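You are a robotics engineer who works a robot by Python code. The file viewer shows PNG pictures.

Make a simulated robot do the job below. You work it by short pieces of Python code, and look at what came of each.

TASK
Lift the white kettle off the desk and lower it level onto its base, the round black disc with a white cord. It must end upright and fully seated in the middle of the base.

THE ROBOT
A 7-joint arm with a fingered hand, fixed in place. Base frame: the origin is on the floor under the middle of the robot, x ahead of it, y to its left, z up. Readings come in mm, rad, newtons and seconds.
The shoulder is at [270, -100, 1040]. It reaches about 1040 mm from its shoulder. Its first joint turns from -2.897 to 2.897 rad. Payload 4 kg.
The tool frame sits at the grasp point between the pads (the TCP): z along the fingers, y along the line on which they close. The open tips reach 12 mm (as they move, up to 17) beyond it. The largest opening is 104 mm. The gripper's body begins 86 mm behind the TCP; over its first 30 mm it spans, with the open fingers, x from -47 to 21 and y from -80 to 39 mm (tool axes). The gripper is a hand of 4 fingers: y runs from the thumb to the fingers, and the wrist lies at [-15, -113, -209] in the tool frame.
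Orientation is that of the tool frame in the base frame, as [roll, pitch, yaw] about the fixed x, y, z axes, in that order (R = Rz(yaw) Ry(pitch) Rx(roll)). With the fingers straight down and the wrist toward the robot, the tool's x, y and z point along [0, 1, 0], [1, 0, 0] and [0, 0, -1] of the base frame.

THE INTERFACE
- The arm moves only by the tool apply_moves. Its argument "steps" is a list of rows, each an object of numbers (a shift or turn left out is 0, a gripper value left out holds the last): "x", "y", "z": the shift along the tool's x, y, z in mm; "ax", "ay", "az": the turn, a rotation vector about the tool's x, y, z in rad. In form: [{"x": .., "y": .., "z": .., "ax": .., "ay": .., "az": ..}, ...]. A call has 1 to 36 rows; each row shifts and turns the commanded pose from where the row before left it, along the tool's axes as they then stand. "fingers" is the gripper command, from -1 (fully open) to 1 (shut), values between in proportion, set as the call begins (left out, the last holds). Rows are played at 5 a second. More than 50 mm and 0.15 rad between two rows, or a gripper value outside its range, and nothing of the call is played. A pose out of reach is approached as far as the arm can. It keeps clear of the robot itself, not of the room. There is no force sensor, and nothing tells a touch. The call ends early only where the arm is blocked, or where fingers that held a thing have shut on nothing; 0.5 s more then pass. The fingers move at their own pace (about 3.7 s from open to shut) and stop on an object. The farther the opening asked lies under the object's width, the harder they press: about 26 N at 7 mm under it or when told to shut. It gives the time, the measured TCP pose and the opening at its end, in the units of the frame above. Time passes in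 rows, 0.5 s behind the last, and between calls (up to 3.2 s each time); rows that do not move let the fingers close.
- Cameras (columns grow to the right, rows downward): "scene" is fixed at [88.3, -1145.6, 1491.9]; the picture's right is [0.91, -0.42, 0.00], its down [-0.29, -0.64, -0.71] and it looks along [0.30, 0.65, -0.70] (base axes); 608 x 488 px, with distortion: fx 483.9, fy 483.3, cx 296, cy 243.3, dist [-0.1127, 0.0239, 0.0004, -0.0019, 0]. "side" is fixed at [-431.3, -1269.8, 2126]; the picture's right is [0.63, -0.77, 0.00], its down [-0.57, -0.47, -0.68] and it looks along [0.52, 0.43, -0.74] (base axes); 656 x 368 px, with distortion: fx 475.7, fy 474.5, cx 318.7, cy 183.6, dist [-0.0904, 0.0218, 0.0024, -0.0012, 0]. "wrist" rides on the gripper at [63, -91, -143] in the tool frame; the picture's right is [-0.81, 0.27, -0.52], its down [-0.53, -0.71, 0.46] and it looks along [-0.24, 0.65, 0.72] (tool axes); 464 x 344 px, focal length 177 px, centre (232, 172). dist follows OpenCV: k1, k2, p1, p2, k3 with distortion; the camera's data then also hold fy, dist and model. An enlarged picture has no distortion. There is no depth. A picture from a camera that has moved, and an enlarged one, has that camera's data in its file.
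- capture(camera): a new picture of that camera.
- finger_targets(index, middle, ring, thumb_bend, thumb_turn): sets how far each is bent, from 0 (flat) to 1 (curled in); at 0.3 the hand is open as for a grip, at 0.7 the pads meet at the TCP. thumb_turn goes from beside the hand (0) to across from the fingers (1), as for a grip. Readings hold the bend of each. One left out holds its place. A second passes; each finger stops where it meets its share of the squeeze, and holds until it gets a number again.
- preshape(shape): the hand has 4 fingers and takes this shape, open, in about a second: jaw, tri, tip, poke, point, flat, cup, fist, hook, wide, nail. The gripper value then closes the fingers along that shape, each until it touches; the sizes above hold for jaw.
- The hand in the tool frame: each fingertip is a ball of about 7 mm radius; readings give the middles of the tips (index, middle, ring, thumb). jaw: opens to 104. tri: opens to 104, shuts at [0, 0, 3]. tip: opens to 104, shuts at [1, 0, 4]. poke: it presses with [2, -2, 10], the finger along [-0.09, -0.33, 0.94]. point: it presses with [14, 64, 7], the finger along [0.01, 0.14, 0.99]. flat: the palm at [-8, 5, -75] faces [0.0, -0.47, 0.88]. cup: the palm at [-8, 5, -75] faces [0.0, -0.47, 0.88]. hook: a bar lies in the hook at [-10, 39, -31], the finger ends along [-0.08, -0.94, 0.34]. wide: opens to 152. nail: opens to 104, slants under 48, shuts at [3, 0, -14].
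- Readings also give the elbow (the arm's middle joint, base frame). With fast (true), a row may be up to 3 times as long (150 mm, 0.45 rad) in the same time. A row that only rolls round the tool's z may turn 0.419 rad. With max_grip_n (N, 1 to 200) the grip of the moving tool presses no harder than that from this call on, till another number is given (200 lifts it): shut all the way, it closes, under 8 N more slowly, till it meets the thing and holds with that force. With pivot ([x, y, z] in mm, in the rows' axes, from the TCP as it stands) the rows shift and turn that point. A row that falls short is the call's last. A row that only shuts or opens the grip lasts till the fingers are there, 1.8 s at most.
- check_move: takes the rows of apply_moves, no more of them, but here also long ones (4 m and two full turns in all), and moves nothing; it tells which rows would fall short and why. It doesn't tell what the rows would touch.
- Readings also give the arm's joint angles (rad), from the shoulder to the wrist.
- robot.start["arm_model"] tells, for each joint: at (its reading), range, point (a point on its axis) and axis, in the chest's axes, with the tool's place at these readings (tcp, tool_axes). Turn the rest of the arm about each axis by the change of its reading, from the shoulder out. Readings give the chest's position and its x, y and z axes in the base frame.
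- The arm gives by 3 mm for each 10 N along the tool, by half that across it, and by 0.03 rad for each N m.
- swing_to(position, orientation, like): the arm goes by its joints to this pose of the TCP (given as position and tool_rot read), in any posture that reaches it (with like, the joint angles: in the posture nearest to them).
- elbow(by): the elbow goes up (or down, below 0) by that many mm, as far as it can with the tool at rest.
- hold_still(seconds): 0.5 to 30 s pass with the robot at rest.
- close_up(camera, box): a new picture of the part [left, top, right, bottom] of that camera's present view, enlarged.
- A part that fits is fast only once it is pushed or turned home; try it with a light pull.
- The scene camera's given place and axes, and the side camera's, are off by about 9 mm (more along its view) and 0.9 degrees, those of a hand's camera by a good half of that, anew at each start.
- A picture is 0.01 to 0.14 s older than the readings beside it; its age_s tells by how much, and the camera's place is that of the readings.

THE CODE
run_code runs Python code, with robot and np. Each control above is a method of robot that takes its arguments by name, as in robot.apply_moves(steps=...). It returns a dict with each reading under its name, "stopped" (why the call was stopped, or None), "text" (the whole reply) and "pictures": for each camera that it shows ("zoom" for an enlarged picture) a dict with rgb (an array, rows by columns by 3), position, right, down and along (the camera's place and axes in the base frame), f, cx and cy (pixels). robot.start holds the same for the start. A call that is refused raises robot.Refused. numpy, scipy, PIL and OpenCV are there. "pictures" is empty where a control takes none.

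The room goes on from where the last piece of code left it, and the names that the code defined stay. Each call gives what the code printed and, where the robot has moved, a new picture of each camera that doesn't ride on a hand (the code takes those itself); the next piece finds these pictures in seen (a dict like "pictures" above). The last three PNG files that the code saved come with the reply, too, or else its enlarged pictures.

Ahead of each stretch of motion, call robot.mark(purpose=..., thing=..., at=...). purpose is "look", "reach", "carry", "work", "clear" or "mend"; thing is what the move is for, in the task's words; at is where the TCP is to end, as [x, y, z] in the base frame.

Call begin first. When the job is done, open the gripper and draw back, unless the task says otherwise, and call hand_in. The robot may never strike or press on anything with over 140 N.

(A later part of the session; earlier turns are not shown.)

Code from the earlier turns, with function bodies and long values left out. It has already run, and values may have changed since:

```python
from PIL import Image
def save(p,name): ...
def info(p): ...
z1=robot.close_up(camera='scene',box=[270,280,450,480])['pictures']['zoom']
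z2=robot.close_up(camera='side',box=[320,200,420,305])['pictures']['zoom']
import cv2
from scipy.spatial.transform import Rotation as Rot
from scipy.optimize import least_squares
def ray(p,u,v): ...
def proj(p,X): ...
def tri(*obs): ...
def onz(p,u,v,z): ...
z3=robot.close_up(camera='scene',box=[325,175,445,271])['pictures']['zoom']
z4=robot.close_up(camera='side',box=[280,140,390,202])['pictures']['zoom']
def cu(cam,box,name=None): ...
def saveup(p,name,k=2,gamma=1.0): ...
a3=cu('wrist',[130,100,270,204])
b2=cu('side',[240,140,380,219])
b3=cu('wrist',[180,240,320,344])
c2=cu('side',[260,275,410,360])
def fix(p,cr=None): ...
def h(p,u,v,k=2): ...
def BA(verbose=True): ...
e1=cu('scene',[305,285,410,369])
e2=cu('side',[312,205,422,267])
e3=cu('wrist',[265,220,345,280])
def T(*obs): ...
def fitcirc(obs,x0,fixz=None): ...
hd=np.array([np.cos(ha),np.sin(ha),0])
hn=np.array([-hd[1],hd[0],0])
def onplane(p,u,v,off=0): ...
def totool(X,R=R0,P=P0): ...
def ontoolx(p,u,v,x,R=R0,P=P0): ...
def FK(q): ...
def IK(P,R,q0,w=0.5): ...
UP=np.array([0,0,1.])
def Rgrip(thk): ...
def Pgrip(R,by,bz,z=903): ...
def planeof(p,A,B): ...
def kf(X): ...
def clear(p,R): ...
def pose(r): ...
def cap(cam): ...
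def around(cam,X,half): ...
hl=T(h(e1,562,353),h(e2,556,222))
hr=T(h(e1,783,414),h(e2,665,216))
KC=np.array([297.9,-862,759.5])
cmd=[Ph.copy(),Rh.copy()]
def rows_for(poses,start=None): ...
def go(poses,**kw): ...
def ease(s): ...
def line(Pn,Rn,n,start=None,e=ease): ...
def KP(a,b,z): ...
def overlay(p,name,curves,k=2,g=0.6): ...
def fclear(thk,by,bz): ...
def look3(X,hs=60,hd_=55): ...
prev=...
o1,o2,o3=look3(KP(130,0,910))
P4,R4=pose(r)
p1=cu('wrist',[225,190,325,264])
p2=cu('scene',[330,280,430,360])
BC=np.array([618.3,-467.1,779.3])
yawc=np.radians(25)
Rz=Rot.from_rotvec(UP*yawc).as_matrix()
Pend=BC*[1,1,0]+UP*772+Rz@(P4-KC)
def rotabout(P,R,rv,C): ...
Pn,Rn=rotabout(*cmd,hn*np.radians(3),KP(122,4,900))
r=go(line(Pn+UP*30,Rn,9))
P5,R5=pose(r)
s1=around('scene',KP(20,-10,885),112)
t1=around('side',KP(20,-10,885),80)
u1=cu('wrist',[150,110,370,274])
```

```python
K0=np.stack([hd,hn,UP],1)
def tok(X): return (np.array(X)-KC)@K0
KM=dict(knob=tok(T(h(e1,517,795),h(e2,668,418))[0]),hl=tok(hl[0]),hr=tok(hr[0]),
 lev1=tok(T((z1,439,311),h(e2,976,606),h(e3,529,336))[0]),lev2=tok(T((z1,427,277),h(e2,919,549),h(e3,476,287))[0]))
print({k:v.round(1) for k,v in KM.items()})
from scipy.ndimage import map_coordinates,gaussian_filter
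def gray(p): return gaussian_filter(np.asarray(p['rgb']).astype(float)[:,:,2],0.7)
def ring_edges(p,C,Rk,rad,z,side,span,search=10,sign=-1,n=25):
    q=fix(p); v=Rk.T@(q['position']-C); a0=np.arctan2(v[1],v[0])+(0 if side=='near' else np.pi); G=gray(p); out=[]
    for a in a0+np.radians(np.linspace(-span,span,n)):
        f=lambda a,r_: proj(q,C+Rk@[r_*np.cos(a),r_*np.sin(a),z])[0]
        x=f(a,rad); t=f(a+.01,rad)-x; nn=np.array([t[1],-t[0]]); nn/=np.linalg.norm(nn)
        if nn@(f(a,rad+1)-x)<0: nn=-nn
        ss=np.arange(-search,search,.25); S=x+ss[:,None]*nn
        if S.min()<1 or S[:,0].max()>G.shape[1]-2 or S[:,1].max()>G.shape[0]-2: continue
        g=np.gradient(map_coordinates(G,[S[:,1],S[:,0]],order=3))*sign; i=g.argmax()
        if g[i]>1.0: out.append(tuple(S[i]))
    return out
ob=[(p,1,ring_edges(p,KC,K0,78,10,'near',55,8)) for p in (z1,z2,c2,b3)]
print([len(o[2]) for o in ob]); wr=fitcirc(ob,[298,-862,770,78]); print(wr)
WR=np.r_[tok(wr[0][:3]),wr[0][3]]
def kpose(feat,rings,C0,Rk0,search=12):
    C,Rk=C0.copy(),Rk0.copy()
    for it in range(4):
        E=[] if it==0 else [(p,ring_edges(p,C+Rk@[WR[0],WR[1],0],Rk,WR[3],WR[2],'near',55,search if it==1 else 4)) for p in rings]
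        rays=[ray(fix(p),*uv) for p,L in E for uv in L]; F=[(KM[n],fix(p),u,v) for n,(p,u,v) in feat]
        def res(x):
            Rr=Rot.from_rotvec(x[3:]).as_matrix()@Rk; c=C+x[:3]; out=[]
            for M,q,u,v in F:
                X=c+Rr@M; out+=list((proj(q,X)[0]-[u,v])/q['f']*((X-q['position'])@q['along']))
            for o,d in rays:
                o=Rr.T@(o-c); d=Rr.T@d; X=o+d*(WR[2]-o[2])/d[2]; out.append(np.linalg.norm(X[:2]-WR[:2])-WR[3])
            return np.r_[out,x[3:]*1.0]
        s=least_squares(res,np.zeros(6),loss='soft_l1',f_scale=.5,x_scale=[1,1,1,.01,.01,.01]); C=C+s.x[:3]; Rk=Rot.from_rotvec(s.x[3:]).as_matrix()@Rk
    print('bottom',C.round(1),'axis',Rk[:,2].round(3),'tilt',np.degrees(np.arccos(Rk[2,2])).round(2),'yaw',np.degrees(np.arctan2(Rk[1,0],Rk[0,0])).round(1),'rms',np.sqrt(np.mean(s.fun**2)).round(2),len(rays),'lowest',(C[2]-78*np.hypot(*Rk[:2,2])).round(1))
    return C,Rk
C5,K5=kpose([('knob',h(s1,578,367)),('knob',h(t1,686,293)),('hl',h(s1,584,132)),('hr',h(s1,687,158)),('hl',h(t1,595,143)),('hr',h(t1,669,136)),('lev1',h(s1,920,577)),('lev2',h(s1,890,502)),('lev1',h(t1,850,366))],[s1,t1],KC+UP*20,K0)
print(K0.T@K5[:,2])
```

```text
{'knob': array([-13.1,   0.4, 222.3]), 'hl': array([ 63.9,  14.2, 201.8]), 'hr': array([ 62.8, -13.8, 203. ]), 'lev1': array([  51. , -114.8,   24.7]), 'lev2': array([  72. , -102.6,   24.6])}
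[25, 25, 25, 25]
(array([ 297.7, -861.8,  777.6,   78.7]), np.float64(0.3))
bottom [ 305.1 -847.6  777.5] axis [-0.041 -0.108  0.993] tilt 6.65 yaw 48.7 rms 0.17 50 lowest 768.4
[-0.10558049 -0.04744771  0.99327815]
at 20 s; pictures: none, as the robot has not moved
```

```python
def levelrv(Rk):
    ax=np.cross(Rk[:,2],UP); return ax/np.linalg.norm(ax)*np.arccos(Rk[2,2])
def carry_pred(C,Rk,A,B):
    Q=B[1]@A[1].T; return B[0]+Q@(C-A[0]),Q@Rk
piv=cmd[0]+cmd[1]@[0,5,-65]
Pn,Rn=rotabout(*cmd,levelrv(K5),piv)
path=[]
for s in np.linspace(0,1,11)[1:]:
    Pq,Rq=rotabout(*cmd,levelrv(K5)*ease(min(1,s*1.25)),piv); path.append((Pq+(UP*115+hn*12)*ease(s),Rq))
print([clear(*p)[:2] for p in path])
assert min(clear(*p)[0] for p in path)>12
r=go(path); P6,R6=pose(r)
Cp,Kp=carry_pred(C5,K5,(P5,R5),(P6,R6)); print(Cp,Kp[:,2])
s2=around('scene',Cp+Kp@[20,-10,110],135); saveup(s2,'a1.png',2,0.7)
t2=around('side',Cp+Kp@[20,-10,110],88); saveup(t2,'a2.png',2,0.7)
u2=cu('wrist',[150,110,370,274]); saveup(u2,'a3.png',2,0.6)
for p in (s2,t2): print({k:(proj(fix(p),Cp+Kp@v)[0]*2+.5).round() for k,v in KM.items()})
```

```text
[(18, 'bottle'), (19, 'bottle'), (20, 'bottle'), (22, 'bottle'), (23, 'bottle'), (25, 'bottle'), (30, 'bottle'), (35, 'bottle'), (40, 'bottle'), (42, 'bottle')]
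t: 22.3
position: [389.6, -827.2, 1055.5]
tool_rot: [0.67, -1.41, 1.062]
opening: 90.8
shape: fingers
bend: [1.0, 1.0, 1.0, 0.2, 0.14]
fingertips: [[5.2, -7.2, -57.9], [-10.5, -7.8, -58.3], [-24.6, -12.1, -61.6], [102.9, -44.7, -65.0]]
joint angles: [1.131, 0.773, -0.099, 1.868, 0.881, -1.354, 1.232]
elbow: [403.1, -395.2, 1315.1]
joints allow a turn about the tool's z of: [3.491, -6.283]
chest position: [272.2, -2.4, 1040.2]
chest axes: [[1.0, 0.0, -0.0016], [0.0, 1.0, 0.0028], [0.0016, -0.0028, 1.0]]
stopped None err [ 1.3 -0.3 -1. ] [ 0.31  0.05 -0.01]
[ 289.8924654  -853.51751699  906.04099465] [ 0.01304123 -0.00328976  0.99990955]
{'knob': array([582., 291.]), 'hl': array([582., 133.]), 'hr': array([682., 155.]), 'lev1': array([911., 647.]), 'lev2': array([879., 585.])}
{'knob': array([678., 258.]), 'hl': array([590., 143.]), 'hr': array([663., 134.]), 'lev1': array([866., 411.]), 'lev2': array([824., 376.])}
at 22 s; pictures: scene, side, a1.png, a2.png, a3.png
```

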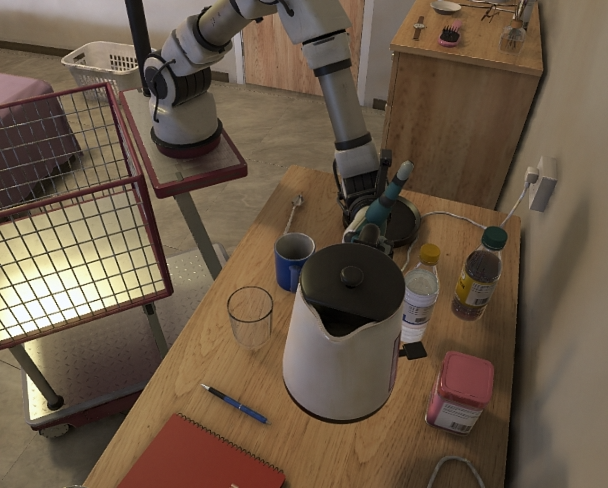

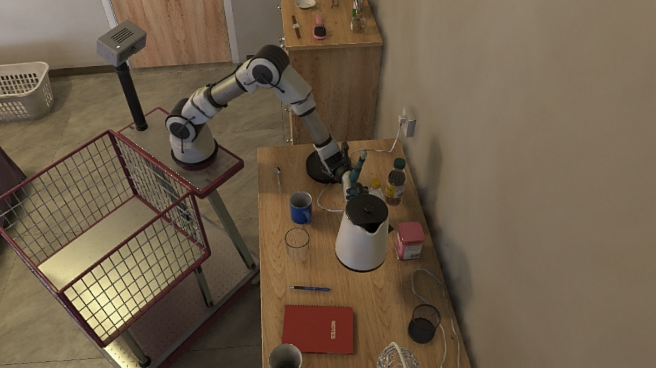

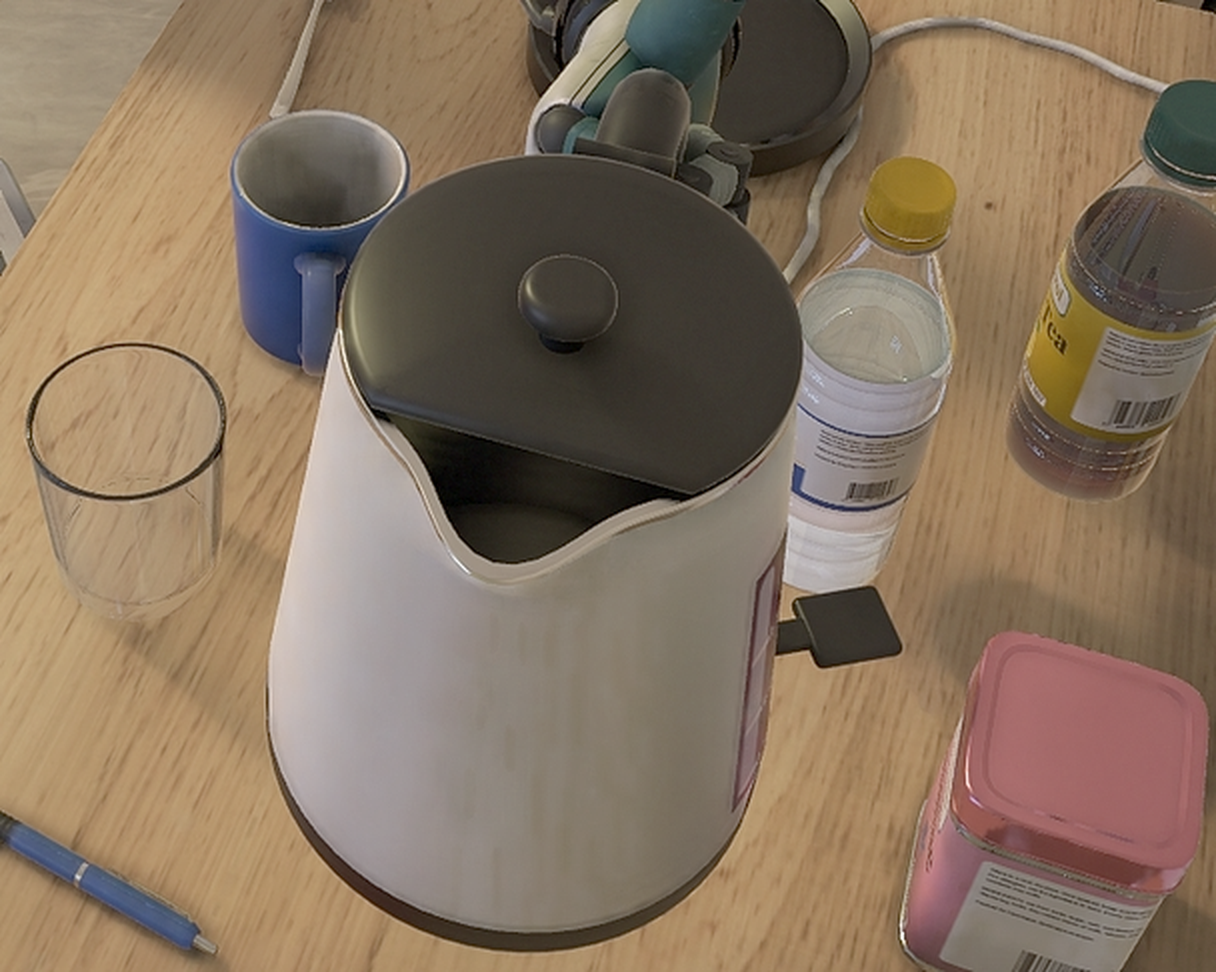

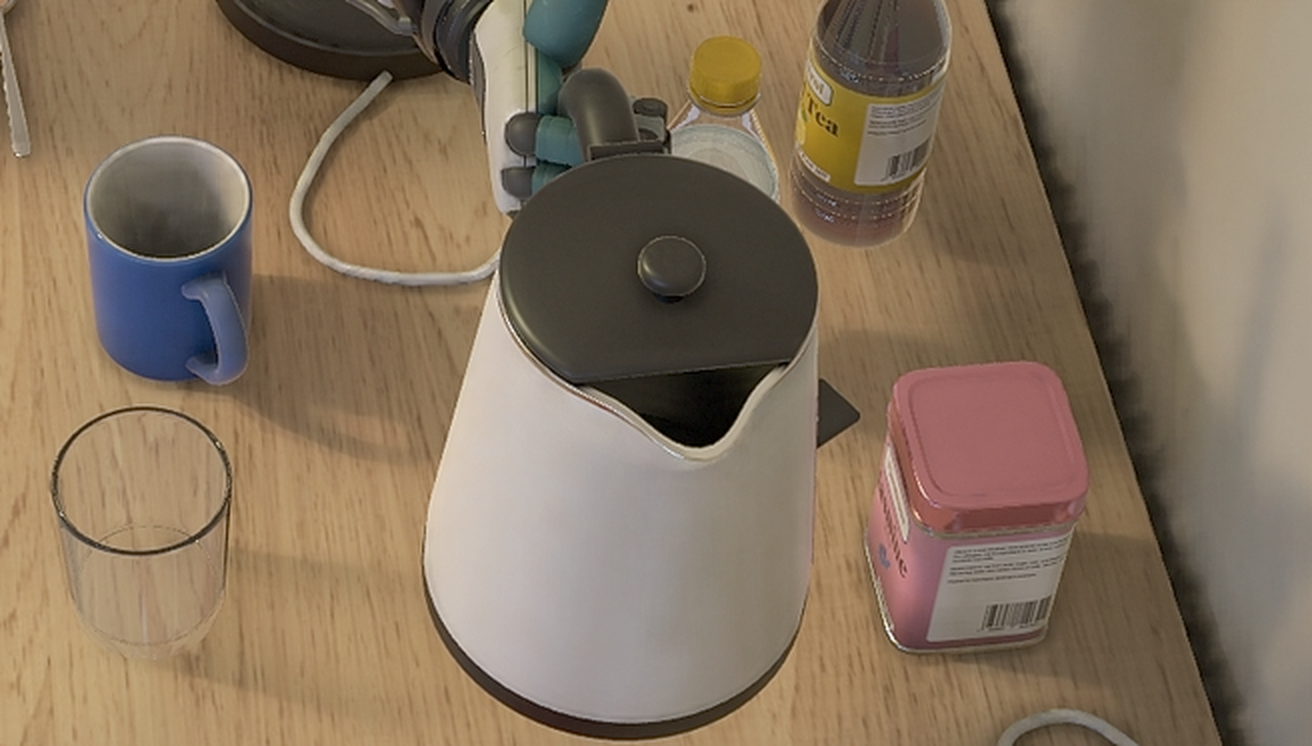

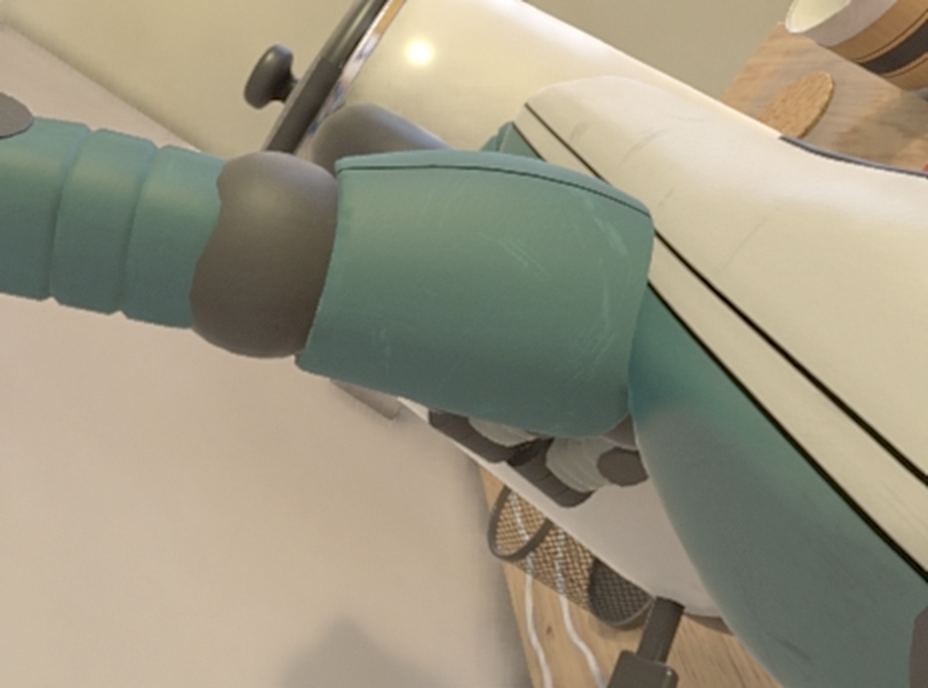

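```python
C6,K6=kpose([('knob',h(s2,568,298)),('knob',h(t2,672,266)),('hl',h(s2,577,137)),('hr',h(s2,677,160)),('hl',h(t2,590,147)),('hr',h(t2,664,141)),('lev1',h(s2,902,651)),('lev2',h(s2,873,585)),('lev1',h(t2,860,415)),('lev2',h(t2,822,378))],[s2,t2],Cp,Kp)
def hand_for(Cn,Kn,C,Rk,ref):
    Q=Kn@Rk.T; return Cn+Q@(ref[0]-C),Q@ref[1]
ref=(cmd[0].copy(),cmd[1].copy())
B=np.array([C6,[280,-640,960],[520,-500,975],[BC[0],BC[1],900],[BC[0],BC[1],815]])
from math import comb
bez=lambda t: sum(comb(4,i)*t**i*(1-t)**(4-i)*B[i] for i in range(5))
tt=np.linspace(0,1,400); Q=np.array([bez(t) for t in tt]); L=np.r_[0,np.cumsum(np.linalg.norm(np.diff(Q,axis=0),axis=1))]; print(L[-1])
path=[]
for s in np.linspace(0,1,29)[1:]:
    e=ease(s); Cn=bez(np.interp(e*L[-1],L,tt)); Kn=Rot.from_rotvec(UP*yawc*e).as_matrix()@Rot.from_rotvec(levelrv(K6)*e).as_matrix()@K6
    path.append(hand_for(Cn,Kn,C6,K6,ref))
    lv=min(np.linalg.norm((Cn+Kn@KM[k])[:2]-[501.5,-752]) for k in('lev1','lev2'))-33
    print(Cn.round(),'bottle',round(np.linalg.norm(Cn[:2]-[501.5,-752])-112),'lever',round(lv),'mug',round(np.linalg.norm(Cn[:2]-[361,-546])-119),round(Cn[2]-853),clear(*path[-1])[:2])
print(robot.check_move(steps=rows_for(path))['text'])
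q=np.array(r['joint angles'])
for p in path[3::4]:
    q,e=IK(*p,q); print(q.round(2),FK(q)[2][[3,5]].round().tolist())
```

```text
bottom [ 288.6 -849.8  905.2] axis [ 0.004 -0.023  1.   ] tilt 1.33 yaw 47.3 rms 0.2 50 lowest 903.3
597.7086166242202
[ 288. -848.  906.] bottle 122 lever 110 mug 191 53 (44, 'bottle')
[ 288. -841.  907.] bottle 119 lever 105 mug 185 54 (49, 'bottle')
[ 289. -831.  910.] bottle 115 lever 97 mug 175 57 (58, 'bottle')
[ 289. -818.  913.] bottle 110 lever 85 mug 162 60 (71, 'bottle')
[ 292. -801.  917.] bottle 104 lever 72 mug 145 64 (86, 'bottle')
[ 295. -782.  922.] bottle 96 lever 58 mug 126 69 (101, 'bottle')
[ 302. -760.  927.] bottle 88 lever 44 mug 103 74 (101, 'bottle')
[ 310. -737.  931.] bottle 80 lever 33 mug 79 78 (105, 'bottle')
[ 322. -713.  936.] bottle 72 lever 25 mug 53 83 (111, 'bottle')
[ 336. -689.  940.] bottle 65 lever 24 mug 26 87 (120, 'bottle')
[ 353. -664.  943.] bottle 60 lever 37 mug 0 90 (132, 'bottle')
[ 373. -640.  945.] bottle 59 lever 59 mug -24 92 (148, 'bottle')
[ 394. -617.  946.] bottle 61 lever 87 mug -41 93 (165, 'bottle')
[ 417. -595.  946.] bottle 67 lever 116 mug -45 93 (185, 'bottle')
[ 441. -574.  944.] bottle 76 lever 146 mug -34 91 (206, 'bottle')
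[ 466. -554.  940.] bottle 89 lever 177 mug -14 87 (224, 'mug')
[ 491. -536.  935.] bottle 104 lever 207 mug 11 82 (236, 'mug')
[ 515. -520.  928.] bottle 120 lever 235 mug 37 75 (250, 'mug')
[ 538. -506.  918.] bottle 136 lever 262 mug 62 65 (262, 'mug')
[ 559. -494.  907.] bottle 152 lever 286 mug 86 54 (273, 'mug')
[ 578. -485.  894.] bottle 166 lever 306 mug 107 41 (282, 'mug')
[ 594. -477.  878.] bottle 178 lever 323 mug 124 25 (288, 'mug')
[ 605. -472.  863.] bottle 186 lever 336 mug 136 10 (292, 'mug')
[ 613. -469.  847.] bottle 192 lever 344 mug 144 -6 (292, 'mug')
[ 616. -468.  834.] bottle 195 lever 348 mug 148 -19 (291, 'mug')
[ 618. -467.  824.] bottle 196 lever 350 mug 150 -29 (288, 'mug')
[ 618. -467.  817.] bottle 196 lever 351 mug 150 -36 (287, 'mug')
[ 618. -467.  815.] bottle 196 lever 351 mug 150 -38 (286, 'mug')
every row is in reach
fingertips at the last pose, as now bent (base frame): [[670.0, -350.0, 962.0], [671.0, -352.0, 947.0], [672.0, -350.0, 931.0], [697.0, -305.0, 1053.0]]
[ 1.12  0.72 -0.1   1.98  0.86 -1.39  1.28] [[403.0, -379.0, 1332.0], [459.0, -571.0, 1011.0]]
[ 1.05  0.59 -0.06  2.23  0.86 -1.5   1.34] [[402.0, -333.0, 1371.0], [464.0, -480.0, 1028.0]]
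[ 0.9   0.48  0.04  2.43  1.   -1.64  1.37] [[416.0, -280.0, 1397.0], [504.0, -370.0, 1041.0]]
[ 0.7   0.5   0.19  2.46  1.22 -1.77  1.36] [[457.0, -245.0, 1394.0], [571.0, -273.0, 1035.0]]
[ 0.53  0.64  0.28  2.35  1.34 -1.88  1.37] [[521.0, -231.0, 1359.0], [640.0, -205.0, 1001.0]]
[ 0.44  0.82  0.29  2.24  1.36 -1.94  1.43] [[579.0, -232.0, 1302.0], [675.0, -175.0, 941.0]]
[ 0.43  0.9   0.28  2.22  1.34 -1.96  1.49] [[600.0, -237.0, 1273.0], [674.0, -171.0, 908.0]]
at 22 s; pictures: scene, side
```

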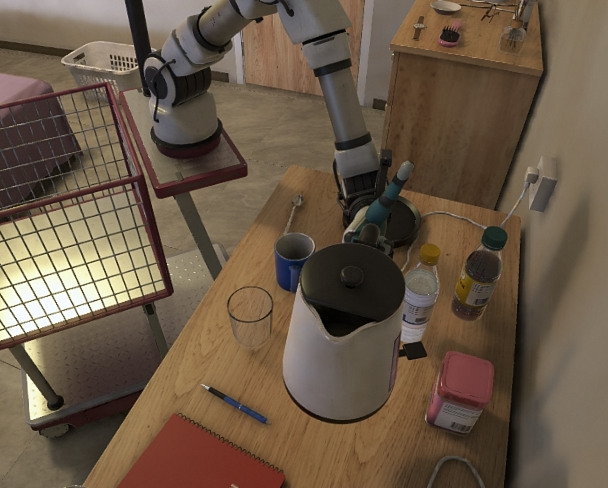

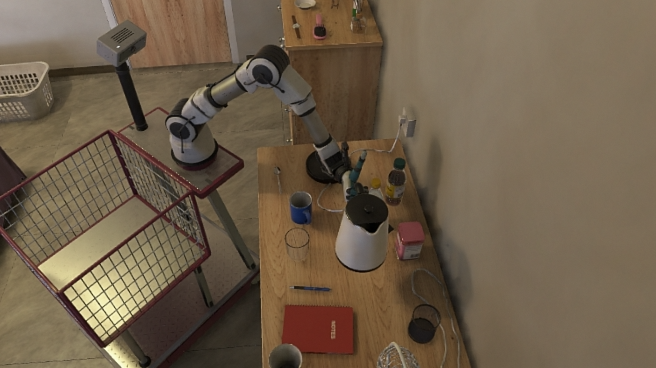

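```python
def plan(yawd):
    B=np.array([C6,[255,-660,985],[500,-490,985],[BC[0],BC[1],900],[BC[0],BC[1],815]])
    bez=lambda t: sum(comb(4,i)*t**i*(1-t)**(4-i)*B[i] for i in range(5))
    Q=np.array([bez(t) for t in tt]); L=np.r_[0,np.cumsum(np.linalg.norm(np.diff(Q,axis=0),axis=1))]
    path=[];lv=[];bo=[]
    for s in np.linspace(0,1,29)[1:]:
        e=ease(s); Cn=bez(np.interp(e*L[-1],L,tt)); Kn=Rot.from_rotvec(UP*np.radians(yawd)*e*e).as_matrix()@Rot.from_rotvec(levelrv(K6)*e).as_matrix()@K6
        path.append(hand_for(Cn,Kn,C6,K6,ref))
        lv.append((round(min(np.linalg.norm((Cn+Kn@KM[k])[:2]-[501.5,-752]) for k in('lev1','lev2'))-33),round(Cn[2]))); bo.append(round(np.linalg.norm(Cn[:2]-[501.5,-752])-112))
    print(yawd,min(lv),min(bo),robot.check_move(steps=rows_for(path))['text'][:60])
    q=np.array(r['joint angles'])
    for p in path[3::4]:
        q0=q.copy(); q0[2]=-0.2; q,e=IK(*p,q0); print(q.round(2),FK(q)[2][[3,5]].round().tolist())
    return path
pa=plan(30); pb=plan(42)
```

```text
30 (28, 953) 67 every row is in reach
fingertips at the last pose, as now be
[ 1.08  0.72 -0.15  1.96  0.9  -1.37  1.28] [[413.0, -375.0, 1332.0], [461.0, -575.0, 1015.0]]
[ 0.98  0.58 -0.14  2.19  0.95 -1.45  1.31] [[415.0, -322.0, 1374.0], [472.0, -490.0, 1040.0]]
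[ 0.79  0.46 -0.07  2.38  1.11 -1.58  1.32] [[428.0, -261.0, 1401.0], [519.0, -380.0, 1054.0]]
[ 0.52  0.48  0.01  2.42  1.31 -1.69  1.33] [[470.0, -214.0, 1398.0], [585.0, -277.0, 1044.0]]
[ 0.28  0.61  0.01  2.35  1.41 -1.73  1.39] [[535.0, -176.0, 1365.0], [640.0, -203.0, 1003.0]]
[ 0.14  0.78 -0.05  2.29  1.4  -1.71  1.52] [[594.0, -148.0, 1313.0], [658.0, -172.0, 941.0]]
[ 0.08  0.87 -0.11  2.29  1.39 -1.68  1.62] [[619.0, -133.0, 1283.0], [648.0, -168.0, 908.0]]
42 (28, 953) 67 every row is in reach
fingertips at the last pose, as now be
[ 1.08  0.72 -0.15  1.96  0.9  -1.37  1.28] [[413.0, -375.0, 1332.0], [461.0, -575.0, 1015.0]]
[ 0.98  0.58 -0.14  2.2   0.94 -1.45  1.32] [[414.0, -321.0, 1374.0], [470.0, -489.0, 1040.0]]
[ 0.79  0.45 -0.07  2.4   1.07 -1.58  1.34] [[424.0, -259.0, 1404.0], [511.0, -375.0, 1054.0]]
[ 0.53  0.45  0.01  2.48  1.24 -1.69  1.38] [[462.0, -212.0, 1404.0], [564.0, -268.0, 1044.0]]
[ 0.29  0.58  0.01  2.46  1.29 -1.73  1.48] [[525.0, -175.0, 1373.0], [601.0, -194.0, 1003.0]]
[ 0.16  0.76 -0.05  2.44  1.22 -1.74  1.66] [[589.0, -152.0, 1319.0], [602.0, -168.0, 941.0]]
[ 0.11  0.87 -0.11  2.46  1.17 -1.75  1.79] [[618.0, -141.0, 1284.0], [585.0, -168.0, 908.0]]
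at 22 s; pictures: scene, side
```

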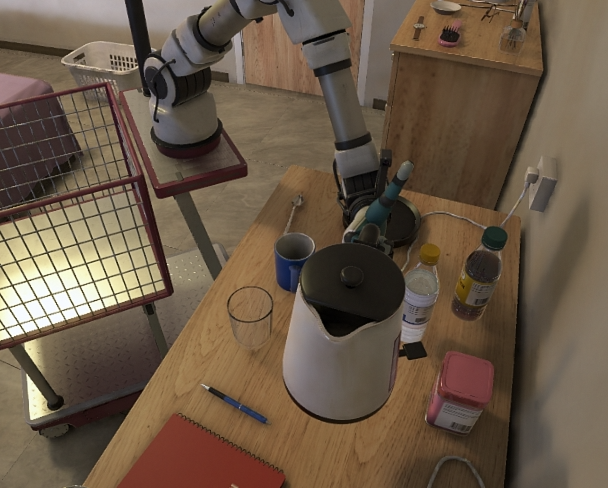

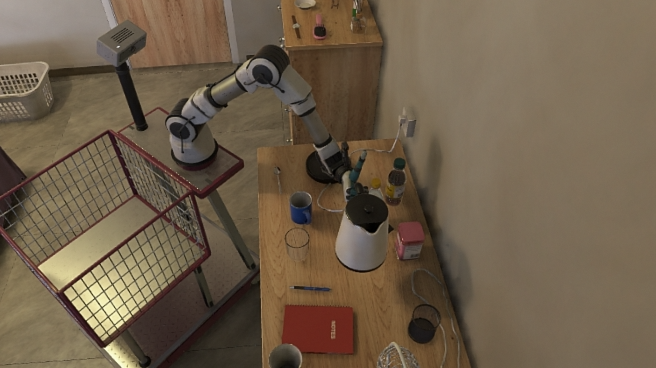

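```python
path=plan(33)
robot.mark(purpose='carry',thing='white kettle',at=[float(v) for v in (path[-1][0]-UP*43).round()])
r=go(path); P7,R7=pose(r)
Cp,Kp=carry_pred(C6,K6,(P6,R6),(P7,R7)); print(Cp,Kp[:,2])
s3=around('scene',Cp+Kp@[10,-10,80],100); saveup(s3,'a1.png',2,0.6)
t3=around('side',Cp+Kp@[10,-10,80],80); saveup(t3,'a2.png',2,0.6)
u3=cu('wrist',[150,110,370,274]); saveup(u3,'a3.png',2,0.6)
for p in (s3,t3): print({k:(proj(fix(p),Cp+Kp@v)[0]*2+.5).round() for k,v in KM.items()})
```

```text
33 (28, 953) 67 every row is in reach
fingertips at the last pose, as now be
[ 1.08  0.72 -0.15  1.96  0.9  -1.37  1.28] [[413.0, -375.0, 1332.0], [461.0, -575.0, 1015.0]]
[ 0.98  0.58 -0.14  2.19  0.95 -1.45  1.31] [[414.0, -322.0, 1374.0], [472.0, -490.0, 1040.0]]
[ 0.79  0.46 -0.07  2.38  1.1  -1.58  1.32] [[427.0, -261.0, 1402.0], [517.0, -379.0, 1054.0]]
[ 0.53  0.47  0.01  2.43  1.29 -1.69  1.35] [[468.0, -213.0, 1400.0], [580.0, -274.0, 1044.0]]
[ 0.28  0.6   0.01  2.38  1.38 -1.73  1.42] [[532.0, -175.0, 1368.0], [631.0, -200.0, 1003.0]]
[ 0.15  0.77 -0.05  2.33  1.36 -1.71  1.55] [[592.0, -148.0, 1315.0], [644.0, -170.0, 941.0]]
[ 0.09  0.87 -0.11  2.33  1.34 -1.69  1.66] [[618.0, -134.0, 1284.0], [632.0, -166.0, 908.0]]
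t: 28.5
position: [686.5, -391.6, 965.0]
tool_rot: [0.597, -1.389, 1.714]
opening: 90.6
shape: fingers
bend: [1.0, 1.0, 0.99, 0.2, 0.13]
fingertips: [[5.2, -7.2, -57.9], [-10.3, -8.8, -57.2], [-24.6, -12.1, -61.6], [102.9, -44.7, -65.0]]
joint angles: [0.152, 0.855, -0.033, 2.342, 1.316, -1.742, 1.642]
elbow: [613.4, -154.7, 1288.2]
joints allow a turn about the tool's z of: [1.396, -2.793]
chest position: [272.5, -1.2, 1039.6]
chest axes: [[1.0, 0.0, -0.002], [0.0, 1.0, 0.0014], [0.002, -0.0014, 1.0]]
stopped None err [-0.6 -0.6 -1.1] [0.11 0.26 0.23]
[ 616.57367122 -468.8269249   815.09648058] [9.40439002e-04 2.25893939e-03 9.99997006e-01]
{'knob': array([656., 187.]), 'hl': array([519., 136.]), 'hr': array([595., 124.]), 'lev1': array([777., 517.]), 'lev2': array([727., 491.])}
{'knob': array([683., 176.]), 'hl': array([542., 142.]), 'hr': array([591., 115.]), 'lev1': array([758., 328.]), 'lev2': array([711., 318.])}
at 28 s; pictures: scene, side, a1.png, a2.png, a3.png
```

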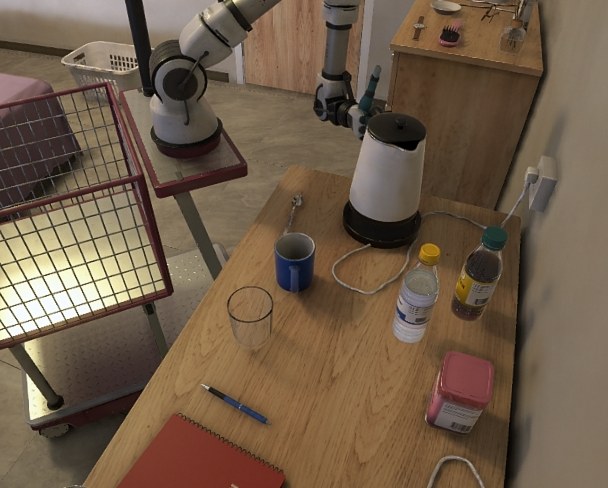

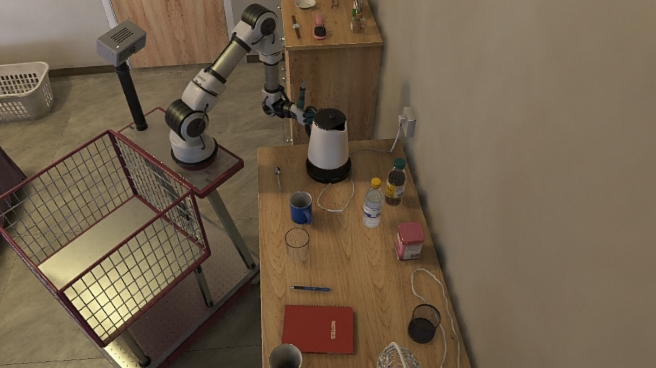

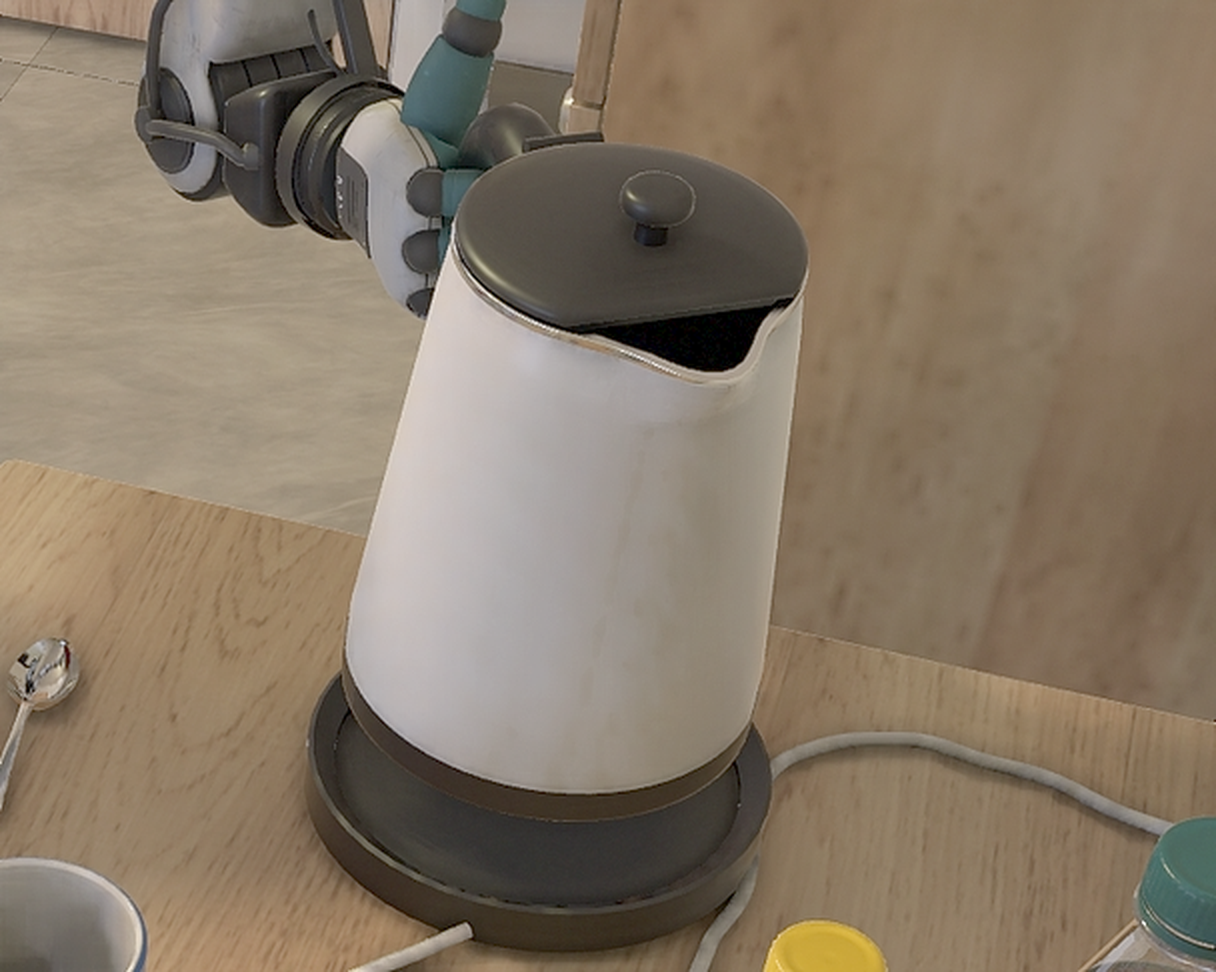

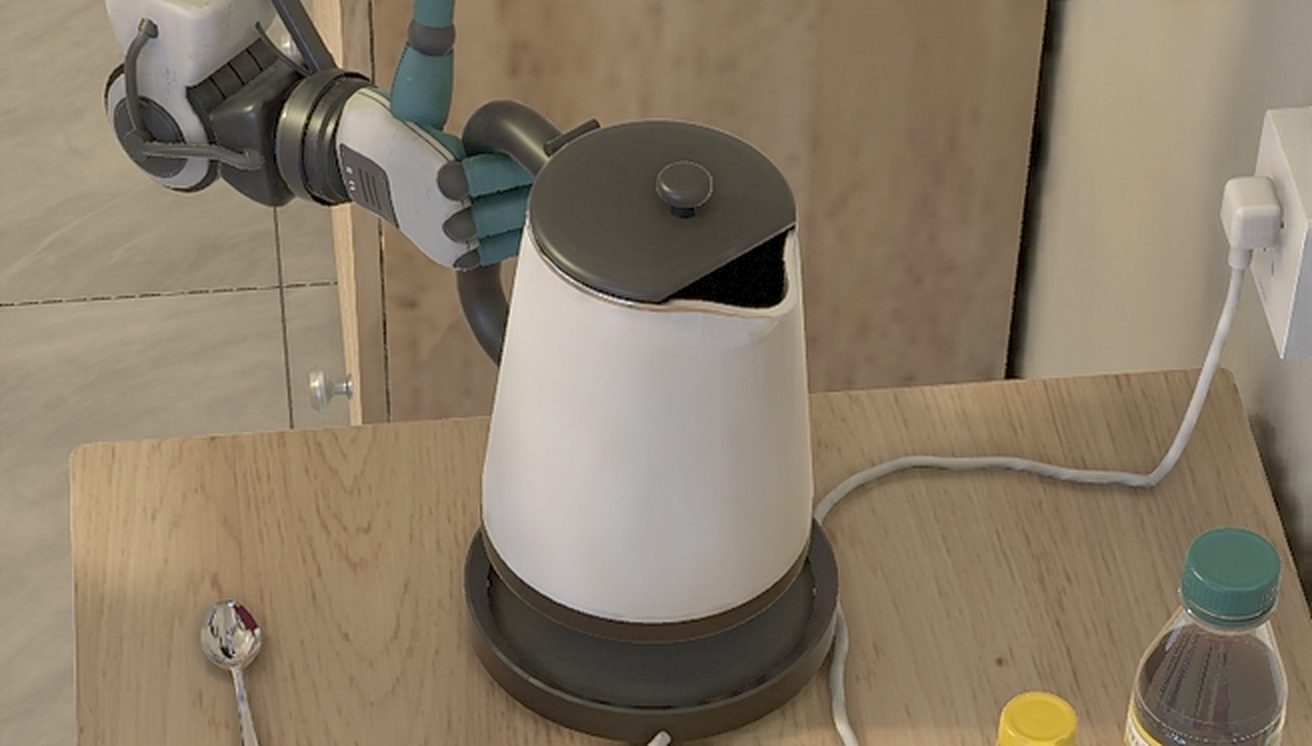

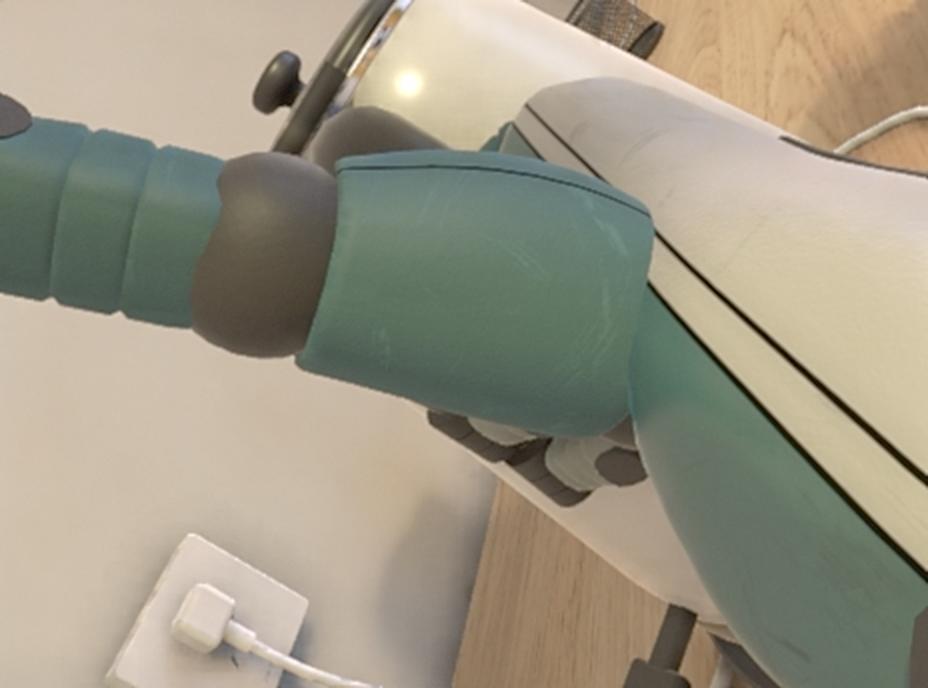

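```python
s3b=around('scene',BC+UP*20,55); t3b=around('side',BC+UP*20,55)
C7,K7=kpose([('knob',h(s3,658,199)),('knob',h(t3,685,185)),('hl',h(s3,526,140)),('hr',h(s3,602,132)),('hl',h(t3,546,144)),('hr',h(t3,595,119))],[s3b,t3b],Cp,Kp,search=16)
for C_,K_,u_,uv in [(C5,K5,u1,(259,79)),(C6,K6,u2,(269,76)),(C7,K7,u3,(277,82))]: print(proj(fix(u_),C_+K_@KM['knob'])[0]*2+.5,uv)
I3=np.eye(3)
def gray(p): return gaussian_filter(np.asarray(p['rgb']).astype(float)[:,:,CH],0.7)
CH=0
far=[(p,1,ring_edges(p,BC,I3,89.6,0,'far',60,7,sign=1)) for p in (z3,z4,b2,a3)]
print([len(f[2]) for f in far])
near=[(z3,1,[(460,291),(400,328),(310,341),(200,321),(120,258)]),(b2,2,[(1010,310),(930,364),(830,380),(720,356),(645,296)])]
print('rim',fitcirc(far[:3]+near,[618,-467,779,89]),fitcirc(far+near,[618,-467,779,89]))
inner=[(z3,1,[(114,190),(140,146),(190,118),(260,108),(340,121),(410,157),(450,205),(457,240)]),(b2,2,[(641,232),(675,157),(740,117),(830,103),(920,120),(990,170),(1018,238)]),(a3,2,[(540,221),(590,200),(670,224),(730,283),(760,350),(522,270)])]
print('inner',fitcirc(inner,[618,-467,775,80]))
print('floor edge',[ (z,np.linalg.norm(onz(fix(z3),265,113,z)[:2]-BC[:2]).round(1)) for z in (770,772,774,776)])
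CH=2
th=np.linspace(0,2*np.pi,60); circ=lambda C,Rk,rad,z: C+np.stack([rad*np.cos(th),rad*np.sin(th),z+0*th],1)@Rk.T
for p,n in ((s3b,'a1.png'),(t3b,'a2.png')): overlay(p,n,[(circ(BC,I3,89.6,0),(0,255,0)),(circ(C7,K7,78.7,WR[2]),(255,0,0)),(circ(C7,K7,76,0),(0,128,255))])
```

```text
bottom [ 617.1 -463.5  811. ] axis [ 0.005 -0.025  1.   ] tilt 1.45 yaw 79.3 rms 0.25 50 lowest 809.0
[259.52728187  78.69822415] (259, 79)
[267.01320898  73.50649545] (269, 76)
[286.29774903  81.73464489] (277, 82)
[25, 25, 25, 25]
rim (array([ 617.7, -467.5,  780.5,   90. ]), np.float64(2.0)) (array([ 616.6, -468.3,  781.6,   89.9]), np.float64(5.7))
inner (array([ 616.5, -467.9,  774.9,   79.1]), np.float64(2.4))
floor edge [(770, np.float64(79.9)), (772, np.float64(77.4)), (774, np.float64(74.9)), (776, np.float64(72.4))]
at 28 s; pictures: a1.png, a2.png
```

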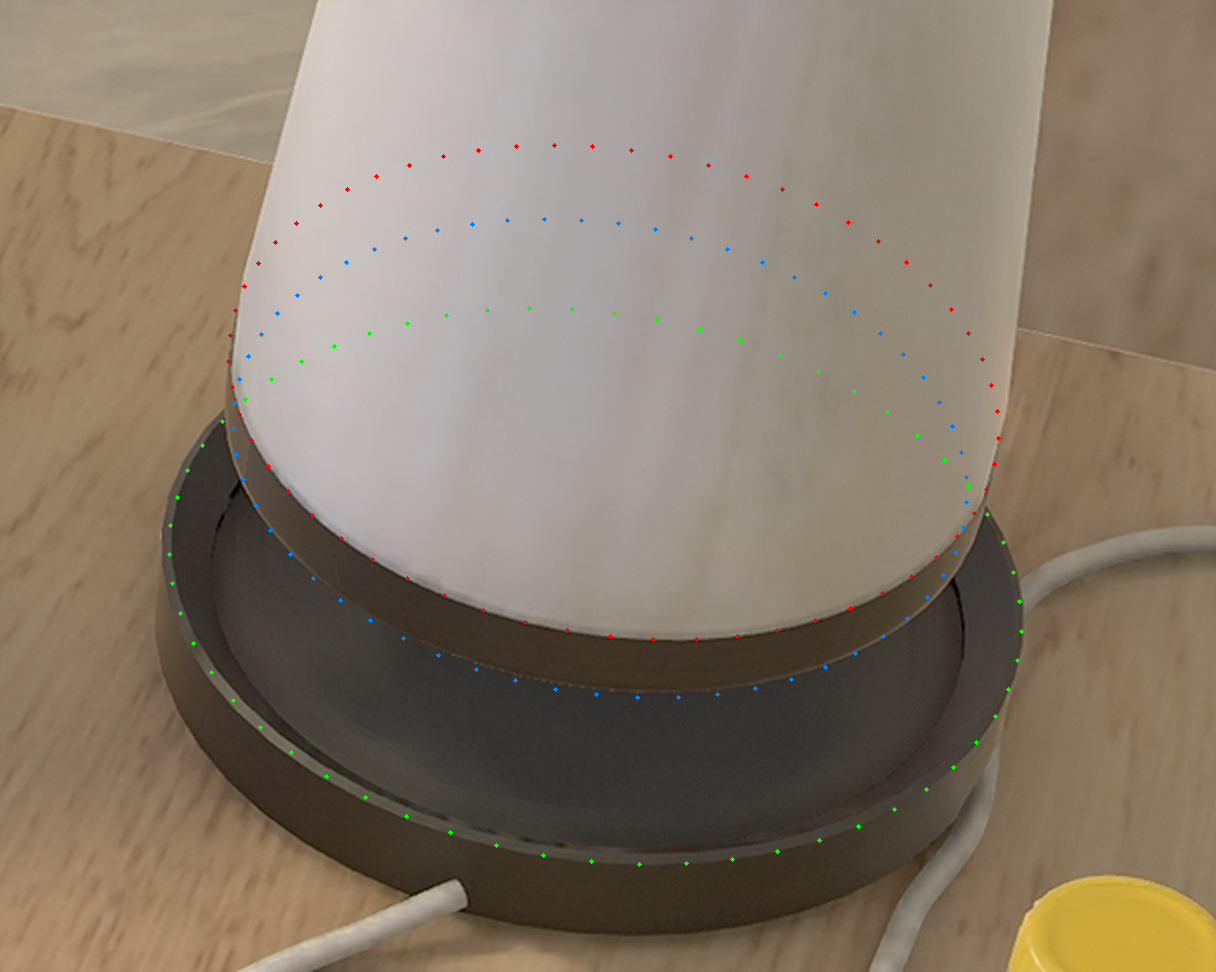

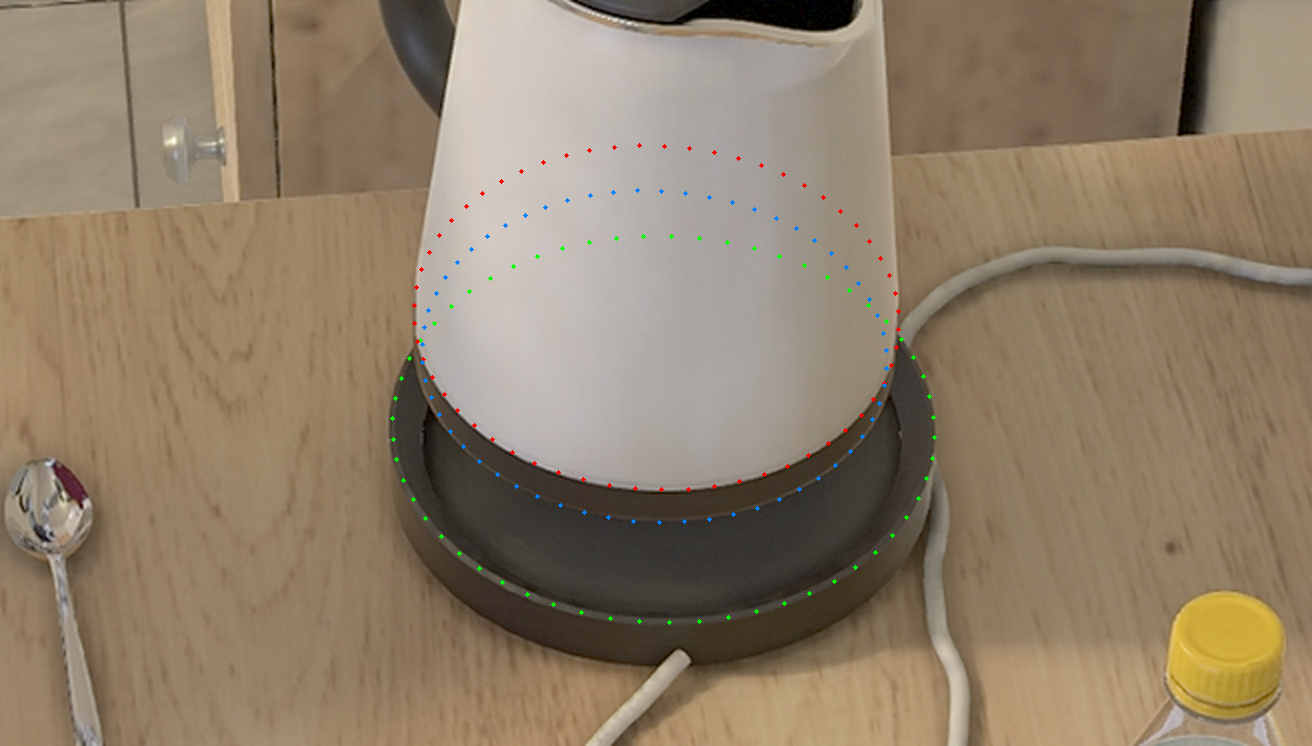

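```python
def ridge(p,C,rad,a0,a1,search,mode,n=40,ch=1):
    q=fix(p); v=q['position']-C; ac=np.arctan2(v[1],v[0]); G=gaussian_filter(np.asarray(p['rgb']).astype(float)[:,:,ch],0.7); out=[]
    for a in ac+np.radians(np.linspace(a0,a1,n)):
        f=lambda a,r_: proj(q,C+[r_*np.cos(a),r_*np.sin(a),0])[0]
        x=f(a,rad); t=f(a+.01,rad)-x; t/=np.linalg.norm(t); nn=np.array([t[1],-t[0]])
        if nn@(f(a,rad+1)-x)<0: nn=-nn
        ss=np.arange(-search,search,.2); S=x+ss[:,None]*nn
        pr=np.mean([map_coordinates(G,[S[:,1]+k*t[1],S[:,0]+k*t[0]],order=1) for k in range(-3,4)],0)
        i={'dark':lambda:pr.argmin(),'bright':lambda:pr.argmax(),'up':lambda:np.gradient(gaussian_filter(pr,2)).argmax(),'down':lambda:np.gradient(gaussian_filter(pr,2)).argmin()}[mode]()
        out.append(tuple(S[i]))
    return out
Cb=np.array([617.5,-467.5,780.5])
ob=[(p,1,ridge(p,Cb,90,110,215,6,'up',ch=0)) for p in (z3,z4,b2)]+[(p,1,ridge(p,Cb,90,-60,40,6,'down',ch=2)) for p in (z3,z4,b2,s3b,t3b)]
print('outer',fitcirc(ob,[618,-467,780,90]))
ob2=[(p,1,ridge(p,np.array([617,-467.5,774.]),79,105,255,7,'dark')) for p in (z3,z4,b2)]
print('inner',fitcirc(ob2,[618,-467,774,79]))
oba=[(a3,1,ridge(a3,np.array([617,-467.5,774.]),79,130,240,4,'dark'))]
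print('inner+wrist',fitcirc(ob2+oba,[618,-467,774,79]))
ob3=[(p,1,ridge(p,C7+UP*2,78,-75,75,5,'down',ch=0)) for p in (s3b,t3b)]
print('kettle foot',fitcirc(ob3,[618,-467,812,78]))
ob4=[(p,1,ridge(p,C7+UP*18,78.7,-70,70,5,'down',ch=2)) for p in (s3b,t3b)]
print('kettle white',fitcirc(ob4,[618,-467,830,78]))
a=cv2.resize(((np.asarray(z3['rgb'])/255.)**.45*255).astype('uint8'),None,fx=2,fy=2,interpolation=cv2.INTER_CUBIC)
for p,_,Lp in ob+ob2:
    if p is z3:
        for u,v in Lp: cv2.circle(a,(int(u*2+1),int(v*2+1)),1,(0,255,0),-1)
Image.fromarray(a).save('a1.png')
```

```text
outer (array([ 616.4, -468. ,  781.3,   90.3]), np.float64(0.6))
inner (array([ 616.6, -467.6,  774.3,   78.5]), np.float64(0.8))
inner+wrist (array([ 616.3, -467.9,  774.7,   78.4]), np.float64(0.9))
kettle foot (array([ 618.2, -463.4,  811.9,   77.9]), np.float64(3.4))
kettle white (array([ 617.9, -464.3,  827.1,   78.2]), np.float64(0.7))
at 28 s; pictures: a1.png
```

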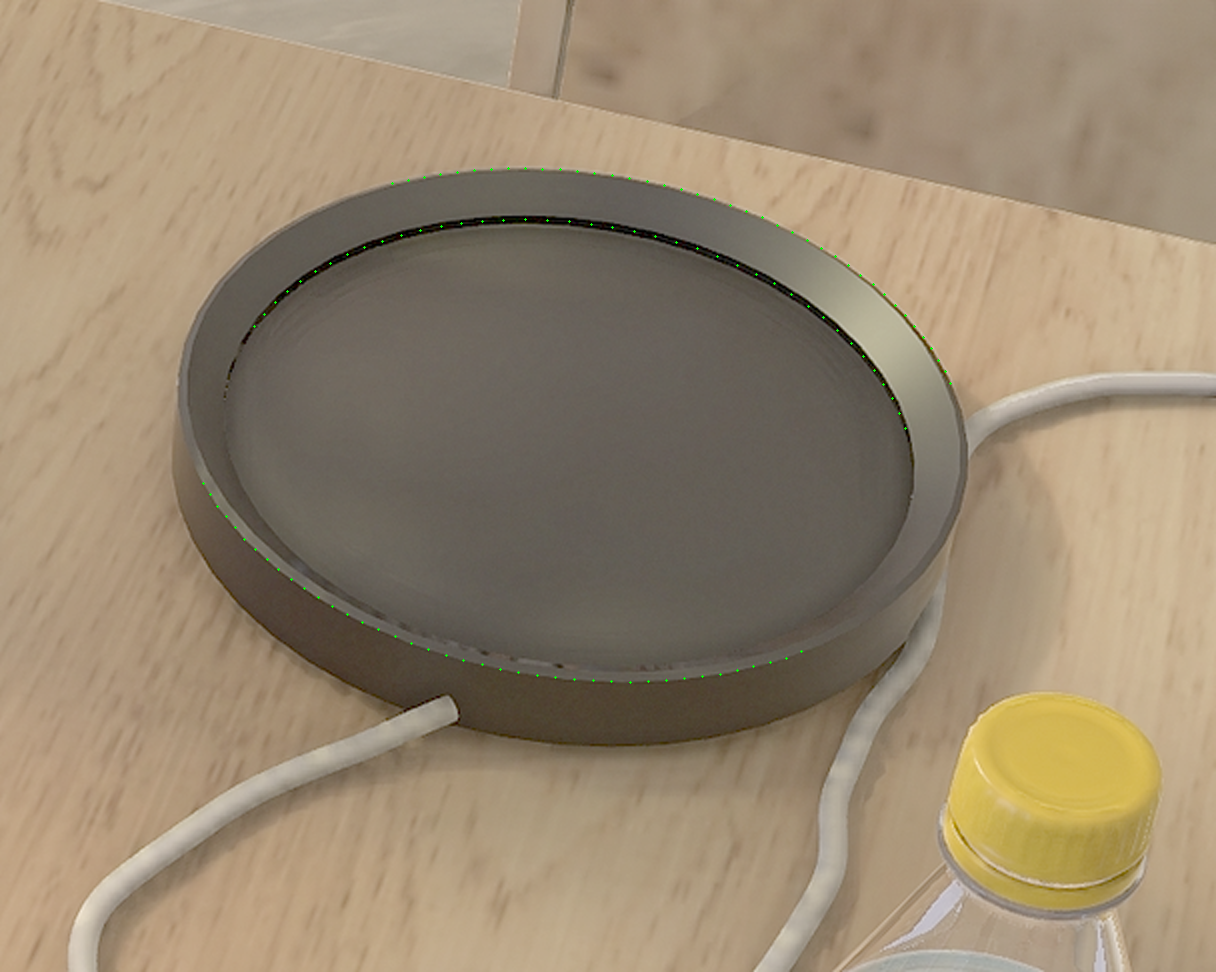

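```python
BC=np.array([616.4,-467.9,781.3])
Kn=Rot.from_rotvec(levelrv(K7)).as_matrix()@K7
Pn,Rn=hand_for(np.array([BC[0],BC[1],782.]),Kn,C7,K7,cmd)
r=go(line(Pn,Rn,7)+[(Pn,Rn)]); P8,R8=pose(r)
Cp,Kp=carry_pred(C7,K7,(P7,R7),(P8,R8)); print(Cp,Kp[:,2])
s4=around('scene',Cp+Kp@[10,-10,100],100); saveup(s4,'a1.png',2,0.6)
t4=around('side',Cp+Kp@[10,-10,100],80); saveup(t4,'a2.png',2,0.6)
s4b=around('scene',BC+UP*20,55); t4b=around('side',BC+UP*20,55)
u4=cu('wrist',[150,110,370,274]); u4b=cu('wrist',[250,220,400,331]); saveup(u4b,'a3.png',2,0.6)
for p in (s4,t4): print({k:(proj(fix(p),Cp+Kp@v)[0]*2+.5).round() for k,v in KM.items()})
```

```text
t: 30.1
position: [684.6, -391.6, 935.2]
tool_rot: [0.564, -1.364, 1.737]
opening: 90.7
shape: fingers
bend: [1.0, 1.0, 0.99, 0.19, 0.13]
fingertips: [[5.2, -7.2, -57.9], [-10.3, -8.8, -57.2], [-24.6, -12.1, -61.6], [102.9, -44.7, -65.0]]
joint angles: [0.094, 0.96, -0.094, 2.302, 1.36, -1.73, 1.726]
elbow: [638.2, -141.3, 1251.0]
joints allow a turn about the tool's z of: [1.396, -2.967]
chest position: [272.5, -1.2, 1039.6]
chest axes: [[1.0, 0.0, -0.0021], [0.0, 1.0, 0.0013], [0.0021, -0.0013, 1.0]]
stopped None err [-1.1 -0.1 -0.5] [ 0.18 -0.06 -0.31]
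[ 616.06056225 -466.51760625  782.19339161] [-0.00567396 -0.00122472  0.99998315]
{'knob': array([645., 245.]), 'hl': array([518., 186.]), 'hr': array([593., 176.]), 'lev1': array([779., 555.]), 'lev2': array([730., 529.])}
{'knob': array([683., 211.]), 'hl': array([548., 172.]), 'hr': array([597., 146.]), 'lev1': array([767., 353.]), 'lev2': array([721., 341.])}
at 30 s; pictures: scene, side, a1.png, a2.png, a3.png
```

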